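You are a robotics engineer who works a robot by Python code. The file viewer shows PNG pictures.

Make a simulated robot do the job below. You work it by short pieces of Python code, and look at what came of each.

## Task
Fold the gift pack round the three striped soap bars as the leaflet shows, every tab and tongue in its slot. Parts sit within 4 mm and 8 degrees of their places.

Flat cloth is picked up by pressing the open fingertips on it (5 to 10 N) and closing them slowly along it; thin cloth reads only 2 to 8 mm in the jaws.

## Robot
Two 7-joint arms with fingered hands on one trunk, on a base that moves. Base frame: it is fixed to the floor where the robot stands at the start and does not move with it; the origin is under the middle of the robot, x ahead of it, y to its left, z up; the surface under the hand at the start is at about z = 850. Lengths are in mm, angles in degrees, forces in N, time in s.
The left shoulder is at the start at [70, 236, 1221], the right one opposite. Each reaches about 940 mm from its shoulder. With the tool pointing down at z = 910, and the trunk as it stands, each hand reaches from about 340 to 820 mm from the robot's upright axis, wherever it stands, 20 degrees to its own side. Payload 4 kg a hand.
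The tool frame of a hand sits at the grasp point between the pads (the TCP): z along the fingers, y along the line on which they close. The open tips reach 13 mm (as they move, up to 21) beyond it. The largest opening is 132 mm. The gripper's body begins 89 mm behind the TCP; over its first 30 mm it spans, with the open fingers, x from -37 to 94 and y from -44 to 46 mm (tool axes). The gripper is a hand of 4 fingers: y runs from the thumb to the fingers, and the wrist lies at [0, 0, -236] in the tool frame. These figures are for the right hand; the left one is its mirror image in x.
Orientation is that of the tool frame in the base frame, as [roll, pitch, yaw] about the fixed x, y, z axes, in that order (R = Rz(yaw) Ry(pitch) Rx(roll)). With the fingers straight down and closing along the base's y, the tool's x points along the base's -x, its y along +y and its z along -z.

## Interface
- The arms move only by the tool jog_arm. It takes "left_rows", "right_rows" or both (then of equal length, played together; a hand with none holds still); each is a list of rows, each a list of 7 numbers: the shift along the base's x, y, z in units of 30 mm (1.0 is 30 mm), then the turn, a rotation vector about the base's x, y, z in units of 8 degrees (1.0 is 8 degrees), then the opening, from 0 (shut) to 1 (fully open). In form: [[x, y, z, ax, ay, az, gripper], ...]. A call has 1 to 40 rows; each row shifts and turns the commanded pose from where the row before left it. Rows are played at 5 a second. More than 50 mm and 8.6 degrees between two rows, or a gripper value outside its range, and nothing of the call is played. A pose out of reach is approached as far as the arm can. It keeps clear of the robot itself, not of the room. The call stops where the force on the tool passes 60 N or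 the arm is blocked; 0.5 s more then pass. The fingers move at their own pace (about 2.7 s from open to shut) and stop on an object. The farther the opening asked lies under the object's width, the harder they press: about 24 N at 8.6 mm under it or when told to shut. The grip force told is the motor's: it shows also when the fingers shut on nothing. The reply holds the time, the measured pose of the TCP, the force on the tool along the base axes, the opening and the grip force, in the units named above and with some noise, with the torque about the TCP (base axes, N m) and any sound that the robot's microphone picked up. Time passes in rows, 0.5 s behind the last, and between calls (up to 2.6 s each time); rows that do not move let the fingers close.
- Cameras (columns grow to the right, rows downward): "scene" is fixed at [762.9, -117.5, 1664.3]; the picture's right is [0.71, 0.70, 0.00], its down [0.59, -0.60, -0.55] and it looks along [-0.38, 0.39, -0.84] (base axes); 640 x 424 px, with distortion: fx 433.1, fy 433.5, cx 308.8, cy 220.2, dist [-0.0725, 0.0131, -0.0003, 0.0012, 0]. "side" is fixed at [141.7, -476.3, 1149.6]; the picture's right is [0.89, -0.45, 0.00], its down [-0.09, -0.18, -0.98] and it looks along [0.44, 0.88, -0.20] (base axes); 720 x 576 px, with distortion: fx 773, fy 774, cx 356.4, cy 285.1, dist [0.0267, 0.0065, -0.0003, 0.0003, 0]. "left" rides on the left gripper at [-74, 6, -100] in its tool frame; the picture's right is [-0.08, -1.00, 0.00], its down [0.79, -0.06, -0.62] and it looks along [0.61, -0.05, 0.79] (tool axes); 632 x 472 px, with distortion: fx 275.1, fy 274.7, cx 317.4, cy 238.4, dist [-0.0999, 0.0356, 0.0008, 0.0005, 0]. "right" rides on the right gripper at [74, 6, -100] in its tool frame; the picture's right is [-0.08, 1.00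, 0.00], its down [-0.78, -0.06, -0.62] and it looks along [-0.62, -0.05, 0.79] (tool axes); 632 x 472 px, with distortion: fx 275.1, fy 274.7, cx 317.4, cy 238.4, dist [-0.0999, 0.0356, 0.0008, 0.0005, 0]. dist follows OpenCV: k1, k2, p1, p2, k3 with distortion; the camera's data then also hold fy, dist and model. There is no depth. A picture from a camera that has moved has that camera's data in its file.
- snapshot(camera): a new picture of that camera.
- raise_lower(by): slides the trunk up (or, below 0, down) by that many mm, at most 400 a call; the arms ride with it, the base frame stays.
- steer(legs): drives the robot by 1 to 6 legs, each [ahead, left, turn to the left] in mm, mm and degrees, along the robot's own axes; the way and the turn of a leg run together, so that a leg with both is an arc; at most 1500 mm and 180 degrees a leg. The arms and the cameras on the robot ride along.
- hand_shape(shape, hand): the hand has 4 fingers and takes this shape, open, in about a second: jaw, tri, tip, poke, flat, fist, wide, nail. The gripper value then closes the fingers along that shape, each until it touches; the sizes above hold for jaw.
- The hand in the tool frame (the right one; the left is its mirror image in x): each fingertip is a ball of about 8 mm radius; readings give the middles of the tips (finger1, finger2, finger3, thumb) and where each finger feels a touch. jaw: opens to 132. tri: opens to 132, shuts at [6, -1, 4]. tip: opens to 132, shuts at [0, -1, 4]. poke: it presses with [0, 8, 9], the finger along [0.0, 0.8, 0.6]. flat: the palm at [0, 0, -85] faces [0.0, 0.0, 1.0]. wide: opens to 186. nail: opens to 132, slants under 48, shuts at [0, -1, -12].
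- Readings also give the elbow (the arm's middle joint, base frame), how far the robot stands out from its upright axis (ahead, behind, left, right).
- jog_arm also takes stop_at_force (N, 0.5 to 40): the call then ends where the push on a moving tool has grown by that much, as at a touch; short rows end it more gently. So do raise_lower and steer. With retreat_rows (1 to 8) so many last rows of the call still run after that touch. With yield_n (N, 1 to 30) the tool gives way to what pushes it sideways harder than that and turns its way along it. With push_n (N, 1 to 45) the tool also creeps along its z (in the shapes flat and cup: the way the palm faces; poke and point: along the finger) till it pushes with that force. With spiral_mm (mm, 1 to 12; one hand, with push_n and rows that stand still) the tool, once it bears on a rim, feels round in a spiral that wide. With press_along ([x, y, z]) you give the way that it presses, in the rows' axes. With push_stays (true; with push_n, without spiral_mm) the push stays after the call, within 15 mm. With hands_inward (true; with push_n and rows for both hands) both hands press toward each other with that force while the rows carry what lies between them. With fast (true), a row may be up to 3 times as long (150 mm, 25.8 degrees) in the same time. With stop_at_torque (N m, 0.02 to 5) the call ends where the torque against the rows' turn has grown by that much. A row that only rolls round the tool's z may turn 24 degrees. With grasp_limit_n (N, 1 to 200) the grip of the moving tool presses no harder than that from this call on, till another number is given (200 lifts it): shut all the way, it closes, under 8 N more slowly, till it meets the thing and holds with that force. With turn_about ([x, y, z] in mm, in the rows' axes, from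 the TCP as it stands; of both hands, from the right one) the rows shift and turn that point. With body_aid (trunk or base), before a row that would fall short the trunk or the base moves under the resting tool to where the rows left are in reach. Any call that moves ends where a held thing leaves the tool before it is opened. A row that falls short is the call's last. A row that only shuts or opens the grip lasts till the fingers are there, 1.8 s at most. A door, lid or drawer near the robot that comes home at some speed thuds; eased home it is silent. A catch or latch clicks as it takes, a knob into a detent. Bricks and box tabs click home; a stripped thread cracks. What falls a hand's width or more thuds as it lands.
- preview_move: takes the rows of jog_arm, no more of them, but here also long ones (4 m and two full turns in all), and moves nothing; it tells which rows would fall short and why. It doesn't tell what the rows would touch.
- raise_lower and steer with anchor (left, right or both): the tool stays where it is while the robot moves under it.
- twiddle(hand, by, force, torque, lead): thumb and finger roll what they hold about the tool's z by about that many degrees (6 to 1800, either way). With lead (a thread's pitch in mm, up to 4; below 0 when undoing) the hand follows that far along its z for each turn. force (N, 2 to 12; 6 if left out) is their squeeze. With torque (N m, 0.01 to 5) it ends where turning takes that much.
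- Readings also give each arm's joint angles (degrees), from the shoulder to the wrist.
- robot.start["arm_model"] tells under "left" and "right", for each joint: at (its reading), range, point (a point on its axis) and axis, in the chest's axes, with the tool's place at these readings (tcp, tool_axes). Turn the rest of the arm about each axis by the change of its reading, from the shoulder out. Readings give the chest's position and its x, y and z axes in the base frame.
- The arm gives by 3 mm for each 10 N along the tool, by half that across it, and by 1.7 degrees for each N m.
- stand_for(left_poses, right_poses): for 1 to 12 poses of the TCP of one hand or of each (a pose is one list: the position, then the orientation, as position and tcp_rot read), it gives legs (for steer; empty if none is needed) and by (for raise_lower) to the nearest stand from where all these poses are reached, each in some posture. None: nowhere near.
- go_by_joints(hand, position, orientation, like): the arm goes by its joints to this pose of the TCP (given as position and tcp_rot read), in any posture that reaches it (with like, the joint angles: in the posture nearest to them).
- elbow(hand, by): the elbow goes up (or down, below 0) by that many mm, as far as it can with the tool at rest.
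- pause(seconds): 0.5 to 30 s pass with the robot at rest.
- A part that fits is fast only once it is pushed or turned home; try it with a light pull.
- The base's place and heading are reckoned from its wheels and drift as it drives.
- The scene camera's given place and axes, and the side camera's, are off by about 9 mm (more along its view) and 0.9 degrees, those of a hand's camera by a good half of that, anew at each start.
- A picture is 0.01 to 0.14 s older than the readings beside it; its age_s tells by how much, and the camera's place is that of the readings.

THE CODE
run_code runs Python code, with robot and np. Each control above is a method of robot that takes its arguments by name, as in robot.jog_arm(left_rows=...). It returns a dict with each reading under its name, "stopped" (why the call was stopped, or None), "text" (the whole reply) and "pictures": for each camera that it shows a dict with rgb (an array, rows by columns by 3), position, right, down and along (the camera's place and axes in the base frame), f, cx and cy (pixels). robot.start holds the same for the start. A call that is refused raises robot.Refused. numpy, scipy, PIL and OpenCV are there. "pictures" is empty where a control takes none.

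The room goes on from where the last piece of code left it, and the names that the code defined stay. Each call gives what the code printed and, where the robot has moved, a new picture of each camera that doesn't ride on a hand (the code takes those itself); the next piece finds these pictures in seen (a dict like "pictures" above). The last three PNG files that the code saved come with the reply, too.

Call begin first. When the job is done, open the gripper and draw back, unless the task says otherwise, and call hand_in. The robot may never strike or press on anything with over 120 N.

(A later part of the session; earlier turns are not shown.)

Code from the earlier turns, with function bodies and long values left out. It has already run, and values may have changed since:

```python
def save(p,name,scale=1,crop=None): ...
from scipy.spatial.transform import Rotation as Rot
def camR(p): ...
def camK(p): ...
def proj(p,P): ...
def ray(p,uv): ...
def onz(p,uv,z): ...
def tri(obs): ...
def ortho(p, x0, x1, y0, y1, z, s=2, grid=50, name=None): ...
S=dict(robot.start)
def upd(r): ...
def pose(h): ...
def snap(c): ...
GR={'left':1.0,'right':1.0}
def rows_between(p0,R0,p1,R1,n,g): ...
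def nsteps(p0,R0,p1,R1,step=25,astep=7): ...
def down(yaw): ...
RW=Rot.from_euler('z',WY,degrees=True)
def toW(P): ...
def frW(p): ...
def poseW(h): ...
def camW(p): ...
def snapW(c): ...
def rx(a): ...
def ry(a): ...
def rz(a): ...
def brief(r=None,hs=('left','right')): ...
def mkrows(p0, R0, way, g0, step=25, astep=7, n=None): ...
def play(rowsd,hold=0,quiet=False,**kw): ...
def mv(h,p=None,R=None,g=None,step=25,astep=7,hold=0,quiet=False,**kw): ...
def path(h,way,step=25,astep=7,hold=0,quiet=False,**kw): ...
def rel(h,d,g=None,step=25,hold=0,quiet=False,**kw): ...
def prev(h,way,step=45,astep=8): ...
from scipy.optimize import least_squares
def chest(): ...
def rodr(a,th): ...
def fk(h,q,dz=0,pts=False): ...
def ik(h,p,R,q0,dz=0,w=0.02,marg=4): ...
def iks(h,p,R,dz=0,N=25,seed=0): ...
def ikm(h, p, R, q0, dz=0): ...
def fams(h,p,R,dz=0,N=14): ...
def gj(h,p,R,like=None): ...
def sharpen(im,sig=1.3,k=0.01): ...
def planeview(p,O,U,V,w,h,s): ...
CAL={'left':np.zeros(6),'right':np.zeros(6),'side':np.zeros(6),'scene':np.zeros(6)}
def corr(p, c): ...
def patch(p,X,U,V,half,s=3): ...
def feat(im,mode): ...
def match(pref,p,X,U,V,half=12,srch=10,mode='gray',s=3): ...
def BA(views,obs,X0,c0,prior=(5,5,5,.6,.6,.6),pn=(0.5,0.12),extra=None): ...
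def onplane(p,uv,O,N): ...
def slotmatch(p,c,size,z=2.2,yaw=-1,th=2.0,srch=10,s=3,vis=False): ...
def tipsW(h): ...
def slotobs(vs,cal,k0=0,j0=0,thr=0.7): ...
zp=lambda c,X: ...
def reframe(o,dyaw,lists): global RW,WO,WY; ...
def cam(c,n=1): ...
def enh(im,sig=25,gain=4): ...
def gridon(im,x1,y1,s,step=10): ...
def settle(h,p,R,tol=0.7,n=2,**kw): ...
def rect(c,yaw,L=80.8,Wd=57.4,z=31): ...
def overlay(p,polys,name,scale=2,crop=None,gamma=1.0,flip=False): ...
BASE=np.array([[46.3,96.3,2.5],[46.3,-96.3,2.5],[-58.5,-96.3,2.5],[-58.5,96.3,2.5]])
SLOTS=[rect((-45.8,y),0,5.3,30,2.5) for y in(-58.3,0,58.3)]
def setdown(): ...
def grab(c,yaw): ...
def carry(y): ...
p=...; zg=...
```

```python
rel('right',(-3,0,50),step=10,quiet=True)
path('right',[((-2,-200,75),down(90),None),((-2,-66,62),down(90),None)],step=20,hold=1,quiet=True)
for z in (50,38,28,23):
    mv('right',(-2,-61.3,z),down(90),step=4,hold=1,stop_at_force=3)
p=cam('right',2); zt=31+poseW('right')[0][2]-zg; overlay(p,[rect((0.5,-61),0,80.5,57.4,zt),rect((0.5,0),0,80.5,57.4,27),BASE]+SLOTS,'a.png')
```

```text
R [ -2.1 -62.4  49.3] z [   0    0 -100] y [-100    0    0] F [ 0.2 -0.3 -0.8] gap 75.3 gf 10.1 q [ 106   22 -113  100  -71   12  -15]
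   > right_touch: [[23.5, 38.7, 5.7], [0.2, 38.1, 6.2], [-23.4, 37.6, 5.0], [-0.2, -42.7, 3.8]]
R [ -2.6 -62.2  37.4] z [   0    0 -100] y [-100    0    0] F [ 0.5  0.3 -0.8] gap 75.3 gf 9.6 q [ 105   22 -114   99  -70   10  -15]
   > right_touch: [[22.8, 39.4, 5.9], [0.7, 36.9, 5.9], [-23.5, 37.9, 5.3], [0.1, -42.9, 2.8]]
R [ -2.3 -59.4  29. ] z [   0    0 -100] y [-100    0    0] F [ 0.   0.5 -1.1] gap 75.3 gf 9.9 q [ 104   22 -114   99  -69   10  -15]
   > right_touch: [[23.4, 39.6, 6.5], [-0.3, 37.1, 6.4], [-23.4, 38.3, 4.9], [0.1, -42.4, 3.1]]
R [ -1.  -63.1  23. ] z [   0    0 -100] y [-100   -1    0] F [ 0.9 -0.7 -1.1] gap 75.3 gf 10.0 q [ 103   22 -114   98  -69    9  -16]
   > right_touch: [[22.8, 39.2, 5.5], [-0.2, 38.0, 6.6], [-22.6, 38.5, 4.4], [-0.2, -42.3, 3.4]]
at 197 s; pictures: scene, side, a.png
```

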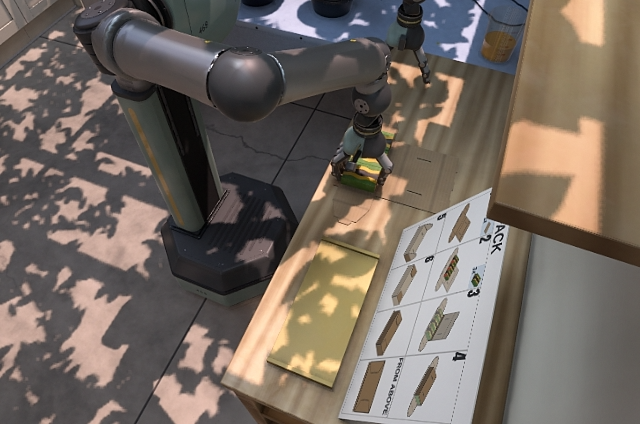

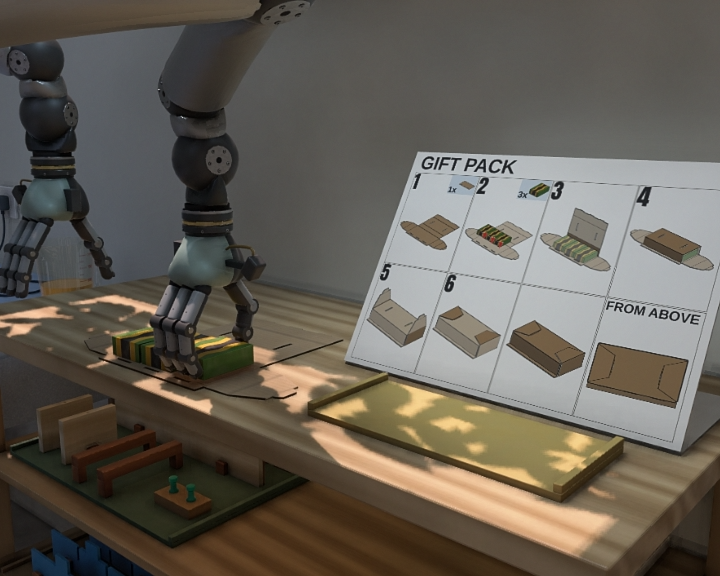

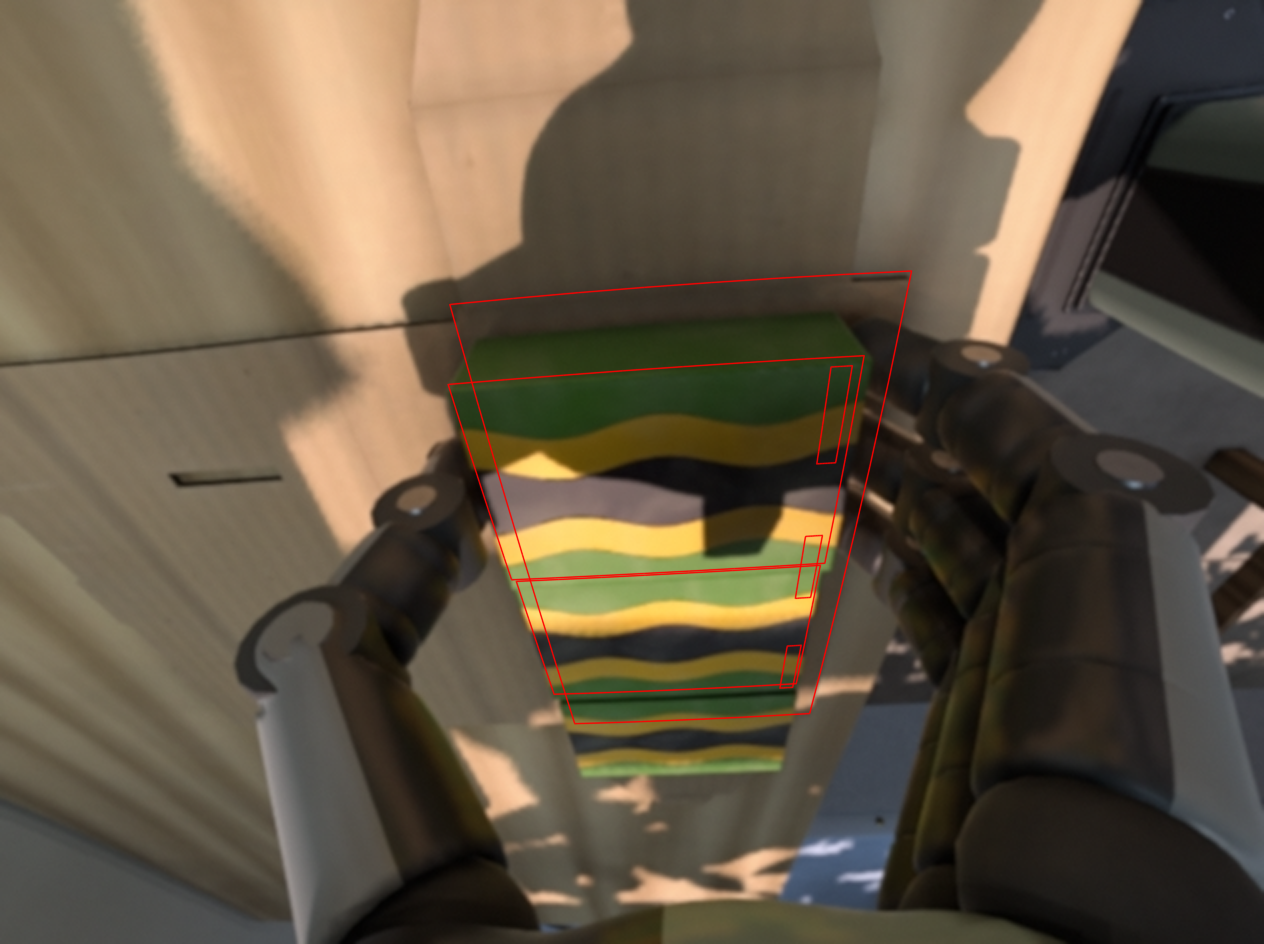

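```python
setdown()
CMD={h:poseW(h) for h in('left','right')}; NB={'left':1,'right':1}
def applyrows(h,rows):
    p,R=CMD[h]
    for r in rows:
        p=p+RW.inv().apply(np.array(r[:3])*30); R=Rot.from_rotvec(np.radians(RW.inv().apply(np.array(r[3:6])*8)))*R
    CMD[h]=(p,R)
def blend(h,k=None):
    p,R=CMD[h]; pm,Rm=poseW(h)
    if np.linalg.norm(pm-p)>5 or np.degrees((Rm*R.inv()).magnitude())>2: print('  (resync',h,pm-p,')'); CMD[h]=(pm,Rm); NB[h]=1; return
    NB[h]+=1; k=k or max(0.15,1/NB[h])
    CMD[h]=(p+k*(pm-p),Rot.from_rotvec(k*(Rm*R.inv()).as_rotvec())*R)
def resync(h): CMD[h]=poseW(h); NB[h]=1
def play(rowsd,hold=0,quiet=False,**kw):
    n=max(len(v) for v in rowsd.values())+hold
    for h,v in rowsd.items():
        g=v[-1][6] if v else GR[h]
        rowsd[h]=v+[[0,0,0,0,0,0,g]]*(n-len(v)); 
    for i in range(0,n,40):
        r=upd(robot.jog_arm(**{h+'_rows':v[i:i+40] for h,v in rowsd.items()},**kw))
        for h,v in rowsd.items():
            GR[h]=v[i:i+40][-1][6]
            if r.get('stopped') or 'push_n' in kw or 'yield_n' in kw: resync(h)
            else:
                applyrows(h,v[i:i+40]); moved=np.abs(np.array(v[i:i+40])[:,:6]).sum()>0.05
                if moved and np.linalg.norm(S[h+'_force'])<2.5: blend(h)
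        if r.get('stopped'): break
    if not quiet: brief(r,tuple(rowsd))
    return r
def mv(h,p=None,R=None,g=None,step=25,astep=7,hold=0,quiet=False,**kw):
    p0,R0=CMD[h]; rows,_=mkrows(p0,R0,[(p,R,g)],GR[h],step,astep)
    return play({h:rows},hold,quiet,**kw)
def path(h,way,step=25,astep=7,hold=0,quiet=False,**kw):
    p0,R0=CMD[h]; rows,_=mkrows(p0,R0,way,GR[h],step,astep)
    return play({h:rows},hold,quiet,**kw)
def rel(h,d,g=None,step=25,hold=0,quiet=False,**kw):
    p0,R0=CMD[h]; return mv(h,p0+np.array(d,float),R0,g,step,hold=hold,quiet=quiet,**kw)
_gj=gj
def gj(h,p,R,like=None):
    r=_gj(h,p,R,like); CMD[h]=(np.array(p,float),R); NB[h]=1; blend(h); return r
def shape(h,s):
    r=upd(robot.hand_shape(shape=s,hand=h)); GR[h]=1.0; return r
mv('right',(20,-250,150),down(60),g=1.0,quiet=True)
mv('left',(20,0,110),down(180),hold=1)
p=cam('left',2)
SO=[rect((0.5,y),0,80.5,57.4,26.5) for y in(-61,0,61)]
overlay(p,SO+SLOTS+[BASE],'a.png',3,(100,0,560,260),flip=True)
```

```text
R [ -0.7 -63.3  19. ] z [   0    0 -100] y [-100   -1    0] F [-0.3  0.1  0.4] gap 75.2 gf 10.3 q [ 103   22 -114   98  -69    9  -16]
STOPPED stopped in row 7 (right hand): the force on the tool changed by as much as was asked; the commanded pose now lies on the row's line, as far along as the tool got
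   > right_touch: [[22.6, 38.3, 5.6], [0.0, 38.3, 6.0], [-23.1, 38.0, 5.5], [0.1, -42.8, 2.7]]
   > stopped in row 7 (right hand): the force on the tool changed by as much as was asked; the commanded pose now lies on the row's line, as far along as the tool got
L [ 19.8  -0.8 109.8] z [   0    1 -100] y [   0 -100   -1] F [-0.3  0.8  0.6] gap 132.1 gf 0.0 q [ 113    0 -114   81  -70   27   82]
at 208 s; pictures: scene, side, a.png
```

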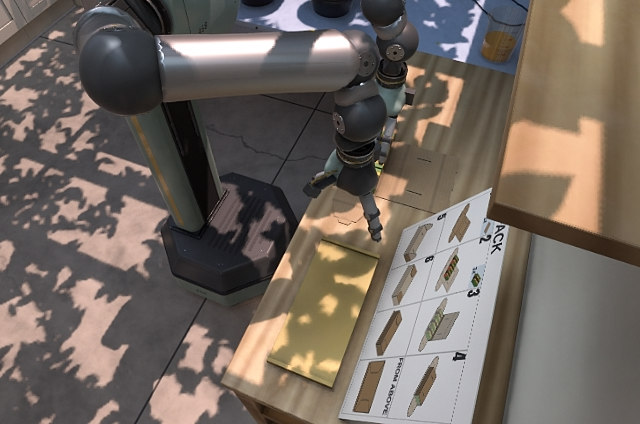

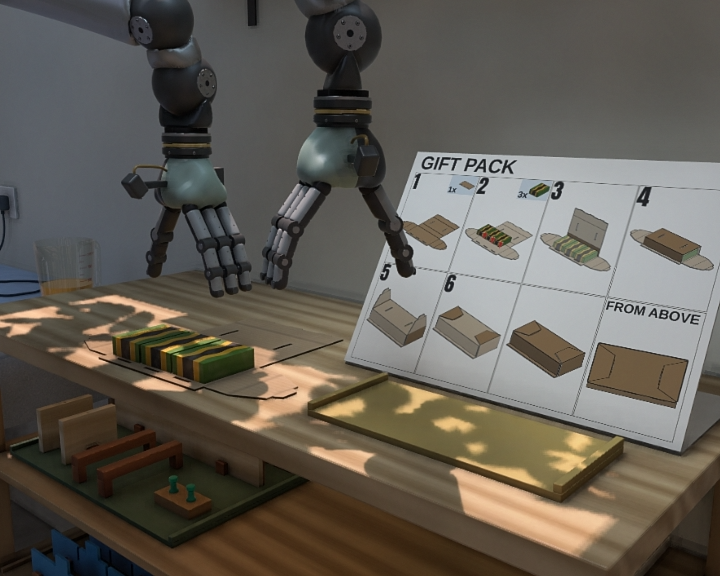

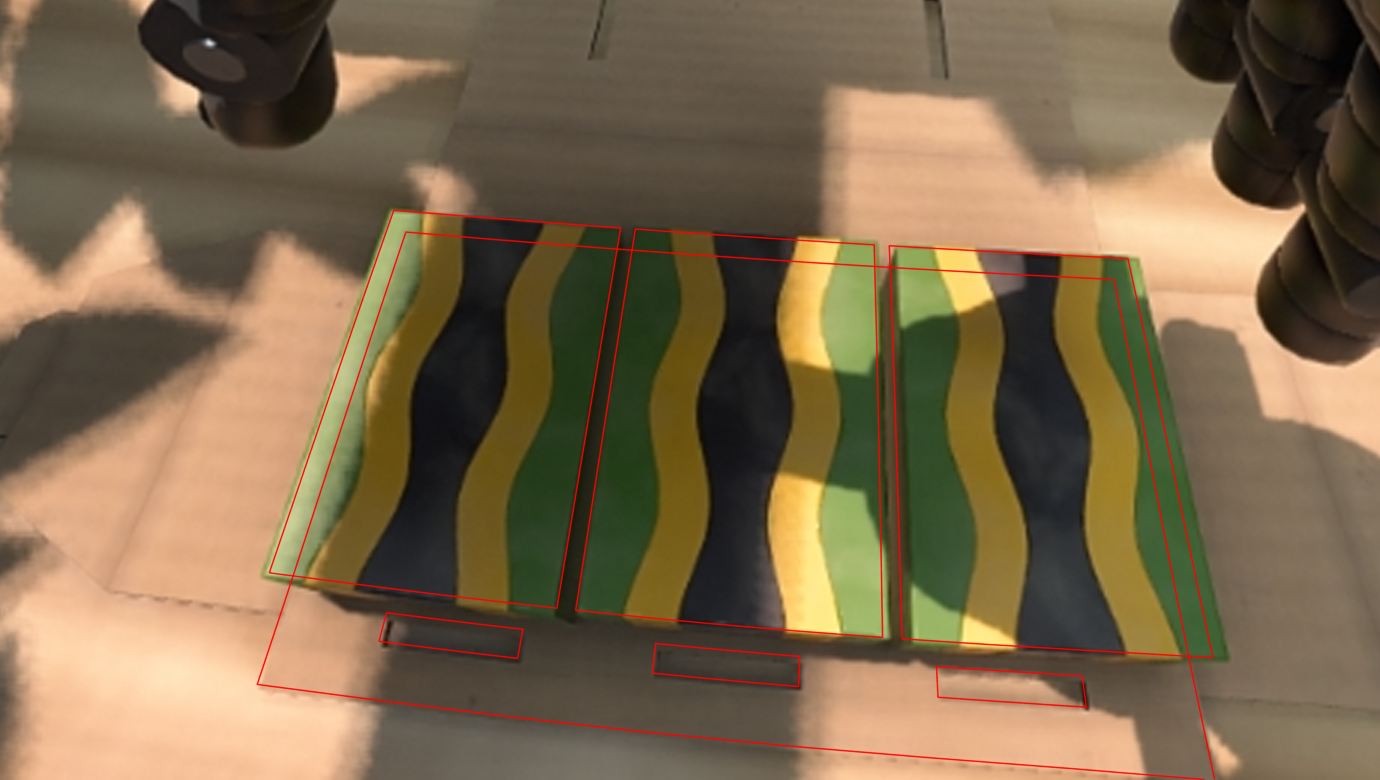

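```python
for y in (20,50):
    print(fams('left',(190,y,20),down(270)),fams('left',(190,y,20),down(90)))
prev('left',[((100,150,100),down(225),None),((190,50,40),down(270),None)])
```

```text
[(np.float64(5.438239154640694), array([ 66.6, -17.6,  -6. ,  25.9, -19. , -93.7,  38.7]))] [(np.float64(5.677672278188346), array([  67.5,  -17.3,   -5.7,   24.4,  -22. ,  -93. , -138.5]))]
[(np.float64(9.023745441707986), array([ 66.8, -14. ,  -2.8,  26.1, -37.5, -94.5,  52.6])), (np.float64(5.9530702181967285), array([ 60.7, -17. , -11.7,  36.6,  14.5, -98.9,   7.4]))] [(np.float64(8.733826353773205), array([  65.6,  -14.3,   -2.7,   28.4,  -34.7,  -95.6, -130. ])), (np.float64(1.5752052705719457), array([ 69. , -21.4,  -8.7,  20.5,  42.3, -91.2, 162. ]))]
PREVIEW 12 rows: left hand would fall short: row 12 (row 12: joint 3 at its end (1 is at the shoulder); short by 23.0 mm and 7.0 degrees; another posture of the arm reaches the last pose; with body_aid the robot looks for a place from which the rows are in reach)
left fingertips at the last pose, as now bent (base frame): [[605.0, 598.0, 888.0], [596.0, 619.0, 887.0], [587.0, 640.0, 888.0], [458.0, 559.0, 888.0]]
at 208 s; pictures: scene, side
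```

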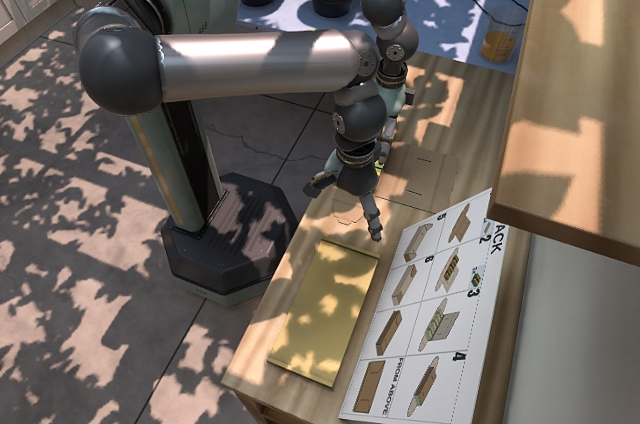

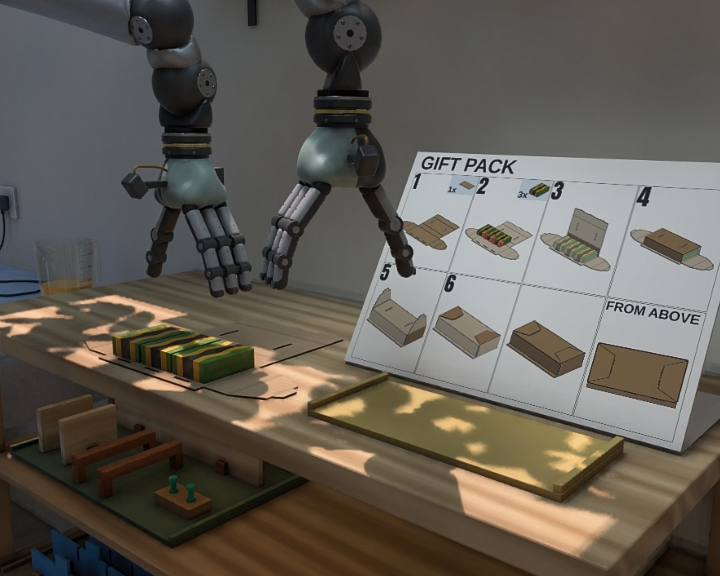

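```python
mv('right',(-60,-230,150),down(60),quiet=True)
mv('left',(-50,60,110),down(180),quiet=True)
r=upd(robot.steer(legs=[[80,-25,0]])); resync('left'); resync('right'); brief(r); print(S['robot x, y, heading'],toW(list(S['robot x, y, heading'][:2])+[0]))
SL=[((-45.8,58.3),(5.3,30)),((-45.8,0),(5.3,30)),((-45.8,-58.3),(5.3,30)),((130.8,54.3),(35.5,5.3)),((130.8,-54.3),(35.5,5.3))]
def fitblank(ps,which=range(5),thr=0.6,apply=False):
    A=[];B=[]
    for p in ps:
        for j in which:
            c,sz=SL[j]; Y,sc_,_=slotmatch(p,c,sz,z=2.5,yaw=0,th=2.5,srch=7)
            if Y is not None: print('  slot',j,Y[:2]-c,round(float(sc_),2))
            if sc_>thr: A.append(c); B.append(Y[:2])
    A=np.array(A);B=np.array(B); a=A-A.mean(0); b=B-B.mean(0)
    th=np.arctan2((a[:,0]*b[:,1]-a[:,1]*b[:,0]).sum(),(a*b).sum()); t=B.mean(0)-rz(np.degrees(th)).apply(np.r_[A.mean(0),0])[:2]
    print('blank offset',t,'yaw',round(np.degrees(th),2)); return np.r_[t,0],np.degrees(th)
def shiftW(o,dyaw):
    f=reframe(o,dyaw,[])
    for h in CMD: CMD[h]=(f(CMD[h][0]),rz(-dyaw)*CMD[h][1])
ps=[]
for p_ in [(10,20,110),(0,-10,90),(20,10,100)]:
    mv('left',p_,down(180),hold=1,quiet=True); ps.append(cam('left'))
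o,dy=fitblank(ps)
```

```text
L [ 29.5  33.5 110.3] z [   0    1 -100] y [   0 -100   -1] F [-0.4 -0.   0. ] gap 132.1 gf 0.1 q [ 114   14 -110  106  -71   19   92]
R [  19.3 -255.5  151.3] z [   0    0 -100] y [-87  50   0] F [-0.6  0.5  0.3] gap 131.2 gf 0.0 q [ 131   48 -125  118  -75   21    4]
[-40.9, 308.7, 22.4] [-443.9   20.1 -852. ]
  slot 0 [-3.7 -3.9] 0.23
  slot 1 [-3.3  0.5] 0.21
  slot 2 [0.2 0.8] 0.48
  slot 3 [-1.9 -0.2] 0.89
  slot 4 [-1.9  1.1] 0.92
  slot 0 [ 0.  -0.4] 0.4
  slot 1 [ 0.1 -0.4] 0.27
  slot 2 [ 0.3 -0.2] 0.39
  slot 3 [ 0.1 -0.3] 0.94
  slot 4 [ 0.2 -0.2] 0.9
  slot 0 [-3.5 -1.1] 0.25
  slot 1 [-3.9 -0.8] 0.28
  slot 2 [-0.1 -0.8] 0.54
  slot 3 [-0.7 -0.9] 0.89
  slot 4 [-0.8 -0.5] 0.92
blank offset [-0.8 -0.2] yaw 0.0
at 216 s; pictures: scene, side
```

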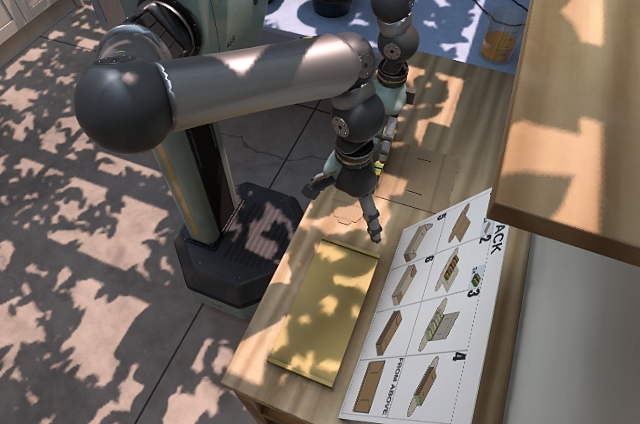

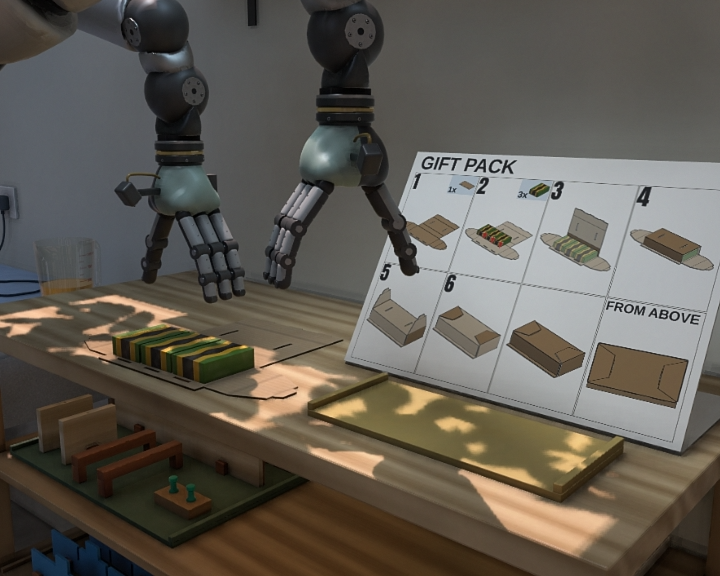

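```python
shiftW((-0.4,0,0),0)
shape('left','nail')
prev('left',[((100,80,90),down(225),None),((190,40,40),down(270),None)])
path('left',[((100,80,90),down(225),0.34),((190,40,40),down(270),None)],hold=2)
T=2.5
def flatmodel():
    P=[[(46.3,96.3),(46.3,-96.3),(-58.5,-96.3),(-58.5,96.3)],[(46.3,94.3),(213,94.3),(213,-94.3),(46.3,-94.3)]]
    for s in(1,-1): P.append([(45,96.3*s),(45,138*s),(26,180.7*s),(16,180.7*s),(16,185*s),(10,193.3*s),(-10,193.3*s),(-16,185*s),(-16,180.7*s),(-26,180.7*s),(-45,138*s),(-45,96.3*s)])
    return [np.c_[np.array(p),np.full(len(p),T)] for p in P]+[rect(c,0,s[0],s[1],T) for c,s in SL]
ps_=cam('side',3); SIDE0=ps_
save(ps_,'a.png',5,(70,300,350,410))
overlay(ps_,flatmodel()+SO,'b.png',5,(70,300,350,410))
p=cam('left'); overlay(p,flatmodel()+list(tipsW('left')),'c.png',gamma=0.7)
```

```text
PREVIEW 12 rows: every row is in reach
left fingertips at the last pose, as now bent (base frame): [[630.0, 597.0, 899.0], [600.0, 609.0, 885.0], [616.0, 641.0, 901.0], [462.0, 550.0, 888.0]]
L [188.8  39.4  39.9] z [   0   -1 -100] y [100   0   0] F [-0.1  0.2  0.1] gap 44.0 gf 0.1 q [ 100    2 -114   59  -74   20  149]
   > left_mean force: [0.05, 0.41, -0.16]
   > right_mean force: [-0.13, -0.03, 0.14]
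at 220 s; pictures: scene, side, a.png, b.png, c.png
```

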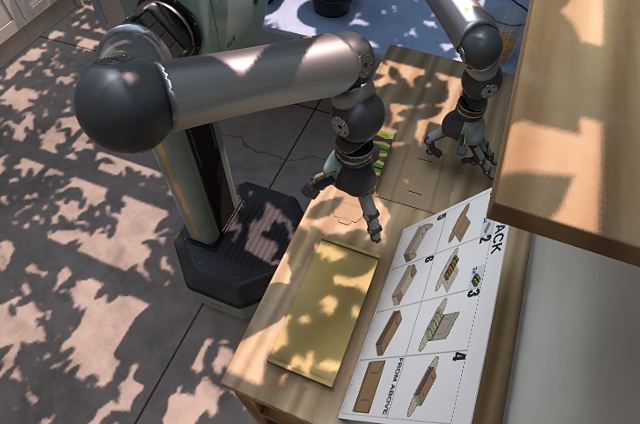

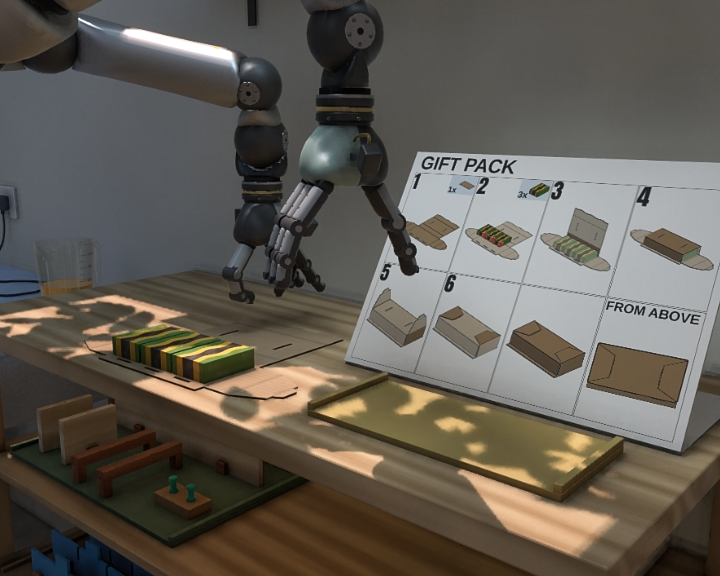

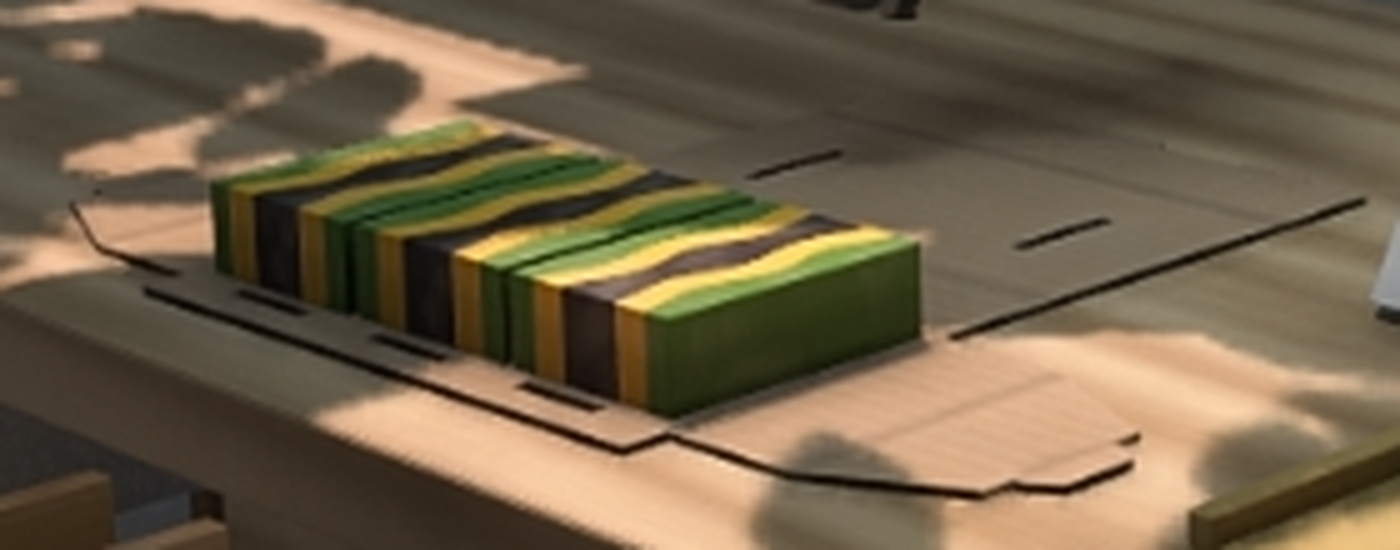

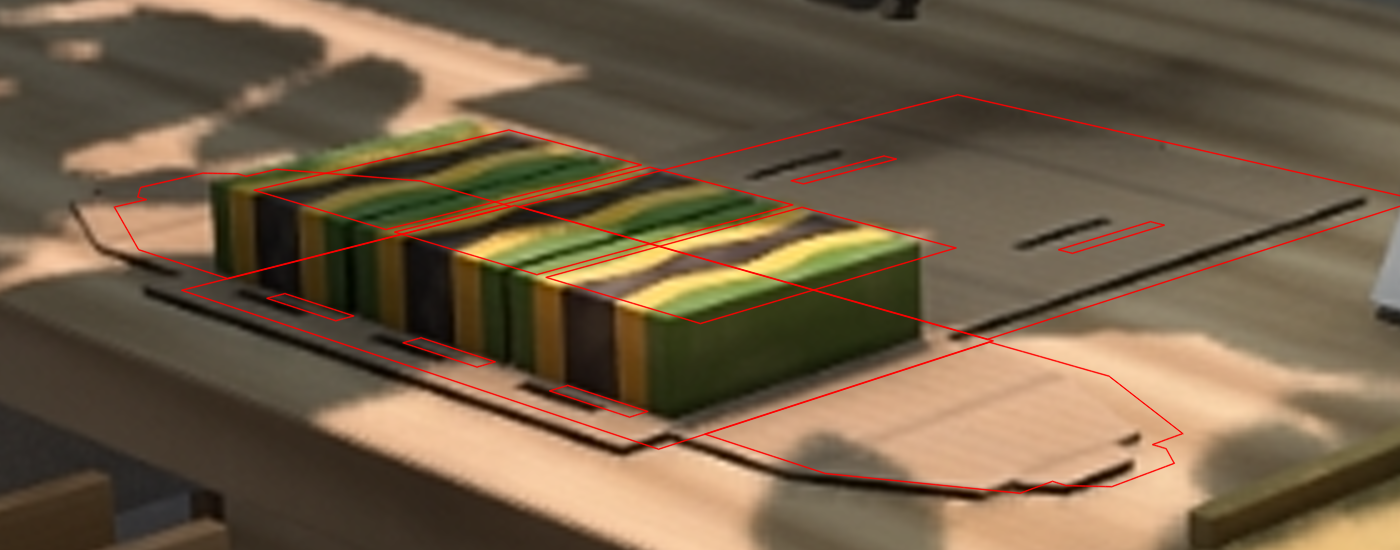

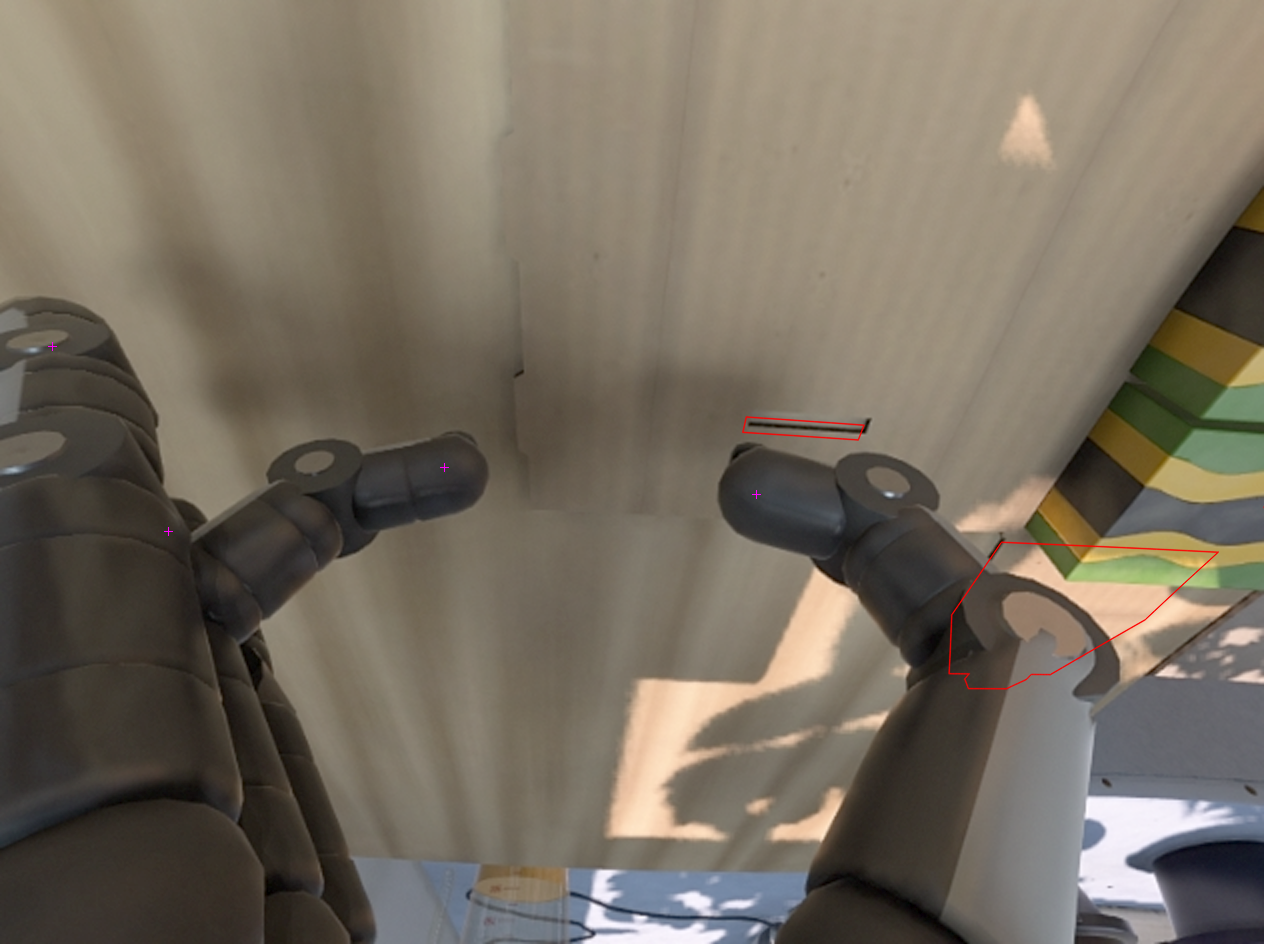

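```python
pp=[((-58.5,96.3,2.5),(146,287)),((-58.5,-96.3,2.5),(625,447)),((46.3,-94.3,2.5),(950,335)),((213,-94.3,2.5),(1365,198)),((-45,-138,2.5),(785,472)),((-26,-180.7,2.5),(985,491)),((10,-193.3,2.5),(1133,461)),((-26,180.7,2.5),(73,204)),((-40,-91.3,27),(660,320)),((41,-91.3,27),(920,241)),((-40,90.4,27),(211,184)),((41,90.4,27),(470,120))]
Xp=np.array([a for a,b in pp]); up=np.array([b for a,b in pp])/5+[70-.4,300-.4]
s=least_squares(lambda c:np.r_[((proj(corr(SIDE0,c),Xp)-up)/0.5).ravel(),c/np.array([7,7,10,.8,.8,.8])],np.zeros(6)); CAL['side']=s.x; print(s.x,s.fun[:24].reshape(-1,2)*.5)
path('right',[((1,-100,90),down(90),0.70),((1,-30,60),down(90),None)],quiet=True)
mv('right',(1,-30,22),down(90),step=6,stop_at_force=3)
r=rel('right',(0,0,-10),step=1.5,stop_at_force=2)
r=play({'right':[[0,0,0,0,0,0,0.70]]*8},push_n=8,push_stays=True)
```

```text
[ -4.6  -6.6 -12.5  -0.4   0.9  -0.1] [[-0.5 -0.2]
 [-0.6 -0.2]
 [-0.8  0.1]
 [ 1.1 -0.5]
 [ 0.6 -0.3]
 [-0.8 -0.2]
 [-0.1 -0.2]
 [ 0.1 -0.4]
 [ 1.3  0.2]
 [-0.   0.7]
 [ 0.4  0.1]
 [-0.6  0.7]]
R [  2.1 -30.9  22.4] z [   0    0 -100] y [-100    0    0] F [ 0.1 -0.4 -0.3] gap 91.7 gf 0.1 q [ 110   13 -120  112  -60    9    4]
R [  1.5 -30.9  14.3] z [   0    0 -100] y [-100    0    0] F [-0.5  0.3  0.7] gap 91.7 gf 0.2 q [ 109   13 -120  111  -60    8    4]
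STOPPED stopped in row 7 (right hand): the force on the tool changed by as much as was asked; the commanded pose now lies on the row's line, as far along as the tool got
   > stopped in row 7 (right hand): the force on the tool changed by as much as was asked; the commanded pose now lies on the row's line, as far along as the tool got
R [  2.2 -30.3  14.3] z [  -1    0 -100] y [-100    0    1] F [0.4 0.2 8.5] gap 92.3 gf 0.0 q [ 109   13 -120  110  -60    9    3]
   > left_mean force: [-0.07, 0.14, -0.15]
   > right_mean force: [0.12, 0.28, 7.06]
   > right_touch: [[21.9, 58.2, 14.1], [-0.4, 57.1, 13.7], [-23.7, 58.7, 14.4], [-1.1, -62.2, 13.2]]
at 229 s; pictures: scene, side
```

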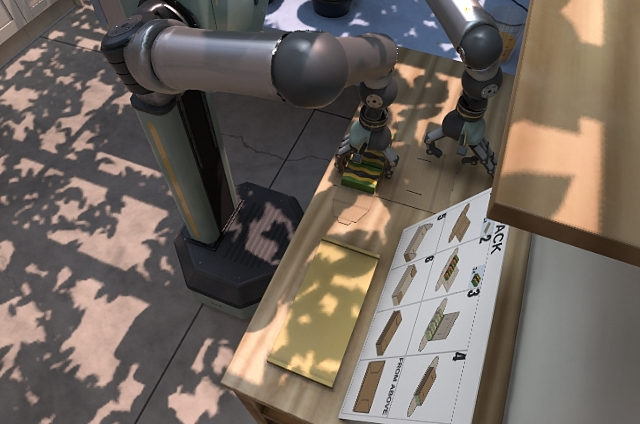

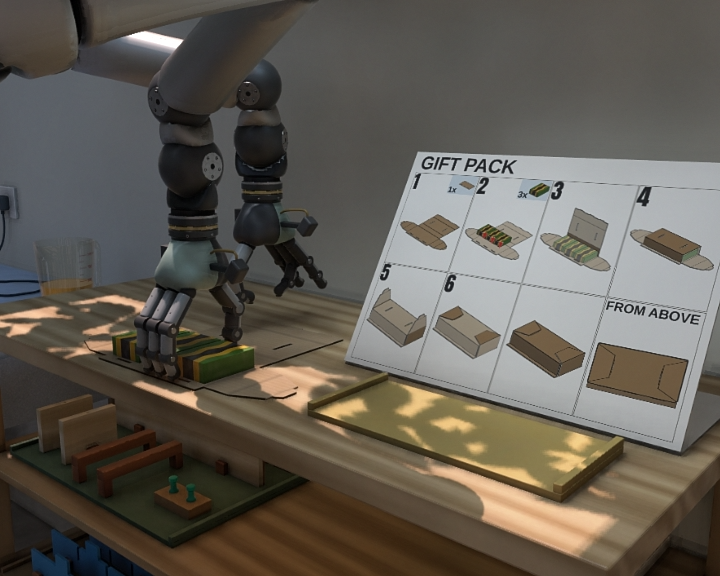

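```python
def touches(h):
    t=S['_last'].get(h+'_touch') if '_last' in S else None
    if t is None: return None
    p,R=poseW(h); 
    return [None if x is None else np.round(p+R.apply(np.array(x,float)),1).tolist() for x in t]
def upd(r):
    for k in [k for k in S if k.endswith('_touch') or 'mean' in k]: del S[k]
    for k,v in r.items():
        if k not in('pictures',): S[k]=v
    S['_last']=r
    return r
def brief(r=None,hs=('left','right')):
    r=r or S
    for h in hs:
        p,R=poseW(h); M=R.as_matrix(); mf=r.get(h+'_mean force')
        print(h[0].upper(),p,'z',np.round(M[:,2]*100).astype(int),'y',np.round(M[:,1]*100).astype(int),('F' if mf is None else 'meanF'),RW.inv().apply(S[h+'_force'] if mf is None else mf),'gap',S[h+'_finger_gap'],'gf',S[h+'_gripper_force'],'q',np.round(S[h+'_joint angles']).astype(int))
        if r.get(h+'_touch'): print('    touch tool',r[h+'_touch'],'W',touches(h))
    if r.get('stopped'): print('STOPPED',r['stopped'][:110])
    known=('t:','left_','right_','trunk travel','robot x','stands out','chest ','left joints allow','right joints allow','stopped in')
    for l in r['text'].split('\n'):
        if l and not l.startswith(known): print('   >',l)
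def still(h,n=5,g=None,**kw): return play({h:[[0,0,0,0,0,0,GR[h] if g is None else g]]*n},**kw)
Rn=ry(2)*down(270)
mv('left',(193,29,8),Rn,step=8,hold=1)
r=rel('left',(0,0,-12),step=1.2,stop_at_force=1.5)
r=still('left',8,push_n=3); print(S['left_fingertips'],tipsW('left'))
p=cam('left',2); overlay(p,list(tipsW('left'))+[np.array([[213,0,2.5],[213,94,2.5],[177,94,2.5],[177,0,2.5]])],'a.png',4,(130,140,470,320),gamma=0.7)
```

```text
L [193.5  28.6   8.2] z [  -3    0 -100] y [100   0  -3] F [-0.3 -0.6 -0.4] gap 44.0 gf 0.1 q [  96   -3 -117   50  -73   23  146]
L [193.7  28.8  -1.3] z [  -3    0 -100] y [100   0  -3] F [-0.1 -0.5  0.5] gap 43.9 gf 0.1 q [  95   -3 -117   49  -73   22  146]
STOPPED stopped in row 10 (left hand): the force on the tool changed by as much as was asked; the commanded pose now l
L [193.   28.1  -2.1] z [  -3    0 -100] y [100   0  -3] meanF [0.1 0.5 2.6] gap 44.1 gf 0.0 q [  94   -3 -117   49  -73   22  146]
    touch tool [None, None, None, [0.8, -27.6, -3.5]] W [None, None, None, [165.6, 29.0, 2.3]]
[[-23.2, 102.7, -13.3], [-0.8, 31.0, -10.6], [22.3, 102.8, -12.5], [-0.2, -32.2, -13.0]] [[296.1   4.9   7.8]
 [224.4  27.3   7.5]
 [296.2  50.4   6.9]
 [161.3  28.   12. ]]
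at 236 s; pictures: scene, side, a.png
```

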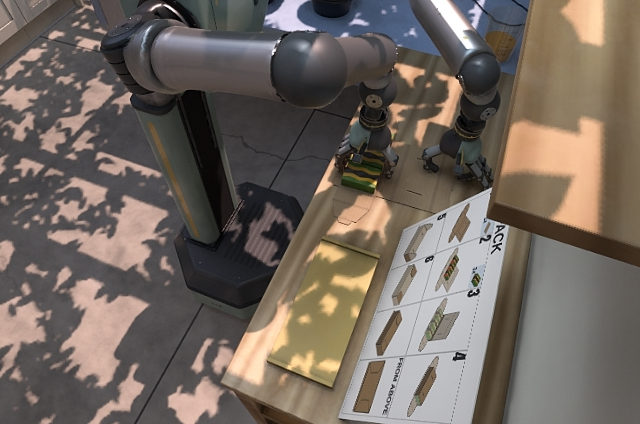

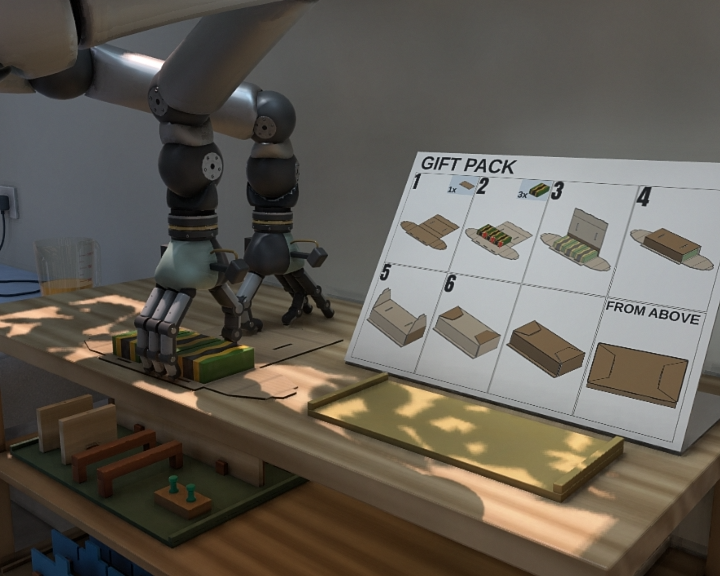

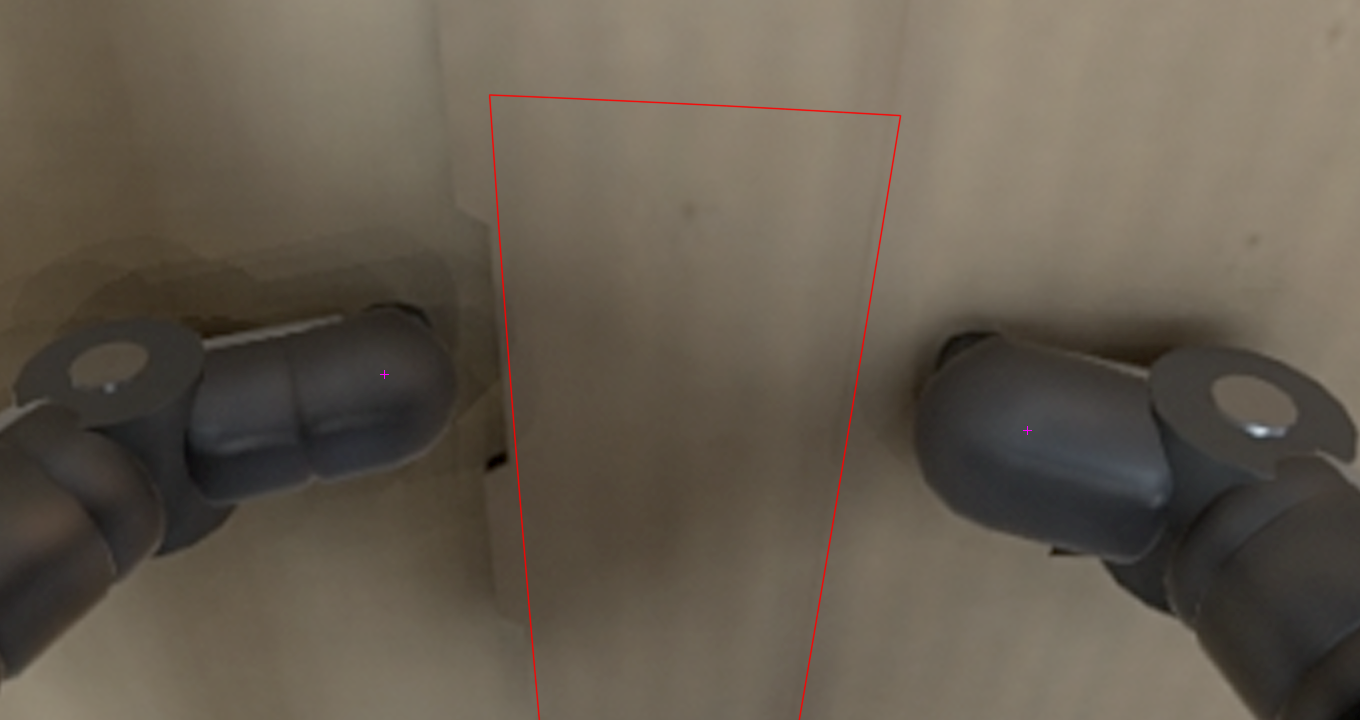

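```python
def turn(h,axis,deg,n,about=None,**kw):
    w=RW.apply(np.array(axis,float))*deg/n/8
    if about is not None: kw['turn_about']=[float(x) for x in RW.apply(np.array(about,float))]
    return play({h:[[0,0,0]+[float(x) for x in w]+[GR[h]] for _ in range(n)]},hold=5,**kw)
for i in range(3):
    r=turn('left',(0,1,0),0.8,2,about=(-27,0,3),push_n=3); print(S['left_fingertips'],np.array(S['left_moment']).round(2).tolist())
    if r['left_touch'][1] is not None: break
```

```text
L [193.5  28.   -1.7] z [  -5    0 -100] y [100   0  -5] meanF [0.2 0.6 3.3] gap 44.3 gf 0.1 q [  94   -4 -118   47  -73   24  144]
    touch tool [[-23.2, 103.2, -6.7], None, [22.3, 103.1, -7.0], [1.9, -25.7, -3.1]] W [[296.9, 4.8, 0.4], None, [296.8, 50.3, 0.6], [168.0, 29.9, 2.6]]
[[-23.2, 102.7, -13.3], [-0.8, 31.0, -10.6], [22.3, 102.8, -12.5], [0.4, -33.2, -11.7]] [0.08, -0.07, 0.01]
L [194.3  29.9  -2.2] z [  -5    0 -100] y [100   0  -5] meanF [0.3 0.1 3.3] gap 44.1 gf 0.1 q [  94   -5 -118   46  -73   25  144]
    touch tool [[-23.2, 103.0, -5.7], None, [23.2, 101.5, -4.8], None] W [[297.5, 6.6, -1.5], None, [295.9, 53.0, -2.4], None]
[[-23.6, 102.2, -11.9], [-0.8, 31.0, -10.6], [23.4, 102.1, -11.9], [0.1, -31.9, -12.8]] [0.17, -0.25, 0.01]
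L [194.5  27.8  -2.2] z [  -6    0 -100] y [100   0  -6] meanF [-0.3  0.4  3.3] gap 44.1 gf 0.1 q [  94   -6 -119   43  -74   27  142]
    touch tool [[-23.2, 102.4, -5.6], None, [22.8, 104.0, -7.2], None] W [[297.1, 4.7, -3.1], None, [298.7, 50.7, -1.8], None]
[[-23.3, 103.1, -12.2], [-0.8, 31.0, -10.6], [22.5, 103.5, -13.2], [0.1, -31.9, -12.8]] [0.14, -0.36, 0.04]
at 241 s; pictures: scene, side
```

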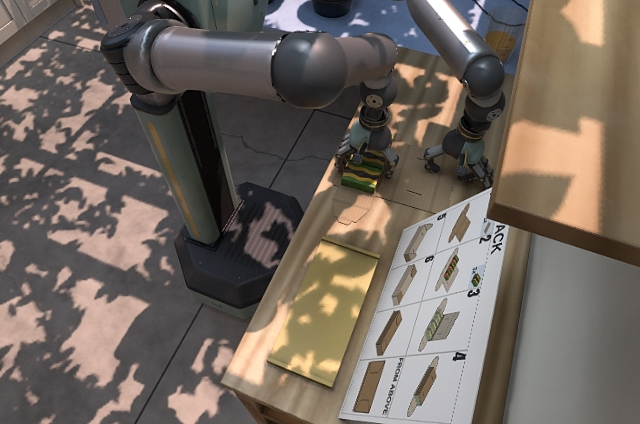

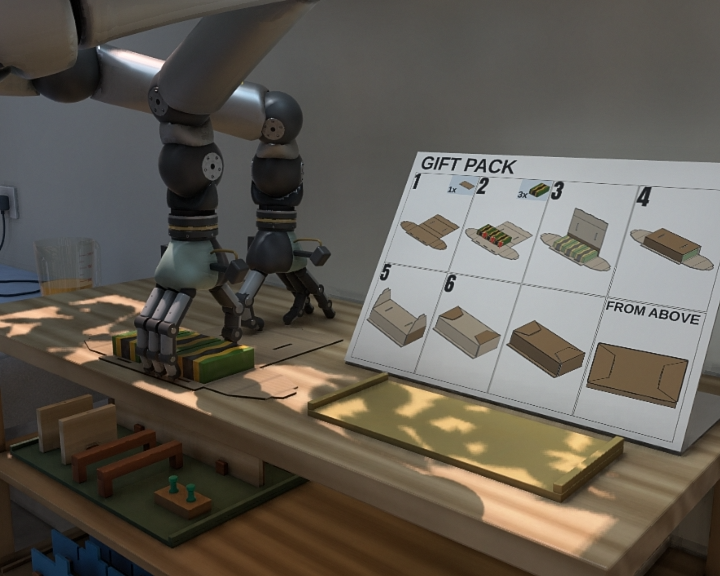

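```python
r=turn('left',(0,1,0),-1.1,2,about=(0,0,0),push_n=3)
for f in (6,9,12):
    r=still('left',8,push_n=f); print(S['left_fingertips'],np.array(S['left_moment']).round(2).tolist())
    if r['left_touch'][1] is not None: break
```

```text
L [194.2  29.4  -2.5] z [  -5    0 -100] y [100   0  -5] meanF [-0.1 -0.2  3.3] gap 44.1 gf 0.1 q [  94   -5 -118   45  -74   25  143]
    touch tool [[-23.3, 102.6, -4.8], None, [22.7, 103.6, -5.0], None] W [[296.9, 6.0, -3.0], None, [297.9, 52.0, -3.0], None]
L [193.2  27.8  -3. ] z [  -4    0 -100] y [100   0  -4] meanF [-0.7  0.2  5.2] gap 44.1 gf 0.1 q [  94   -4 -117   47  -73   23  144]
    touch tool [[-22.8, 101.8, -6.0], None, [22.2, 102.8, -5.8], [1.7, -25.8, -2.9]] W [[295.2, 5.2, -1.4], None, [296.1, 50.2, -1.8], [167.6, 29.5, 1.0]]
[[-22.5, 101.5, -12.4], [-0.8, 31.0, -10.6], [23.1, 102.0, -11.7], [-0.1, -31.9, -13.0]] [0.15, -0.47, 0.02]
L [193.5  27.5  -3.1] z [  -4    0 -100] y [100   0  -4] meanF [-1.9  0.7  8.8] gap 43.5 gf 0.0 q [  94   -5 -117   46  -73   24  144]
    touch tool [[-23.0, 103.5, -5.6], [0.9, 26.3, -2.6], [22.9, 101.7, -6.9], [0.8, -25.5, -3.4]] W [[297.2, 4.8, -2.0], [219.9, 28.5, -1.7], [295.3, 50.7, -0.7], [168.2, 28.2, 1.4]]
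[[-22.1, 103.0, -13.0], [-0.1, 29.7, -11.2], [23.3, 101.3, -12.1], [-0.1, -31.9, -13.0]] [0.25, -0.33, 0.02]
at 247 s; pictures: scene, side
```

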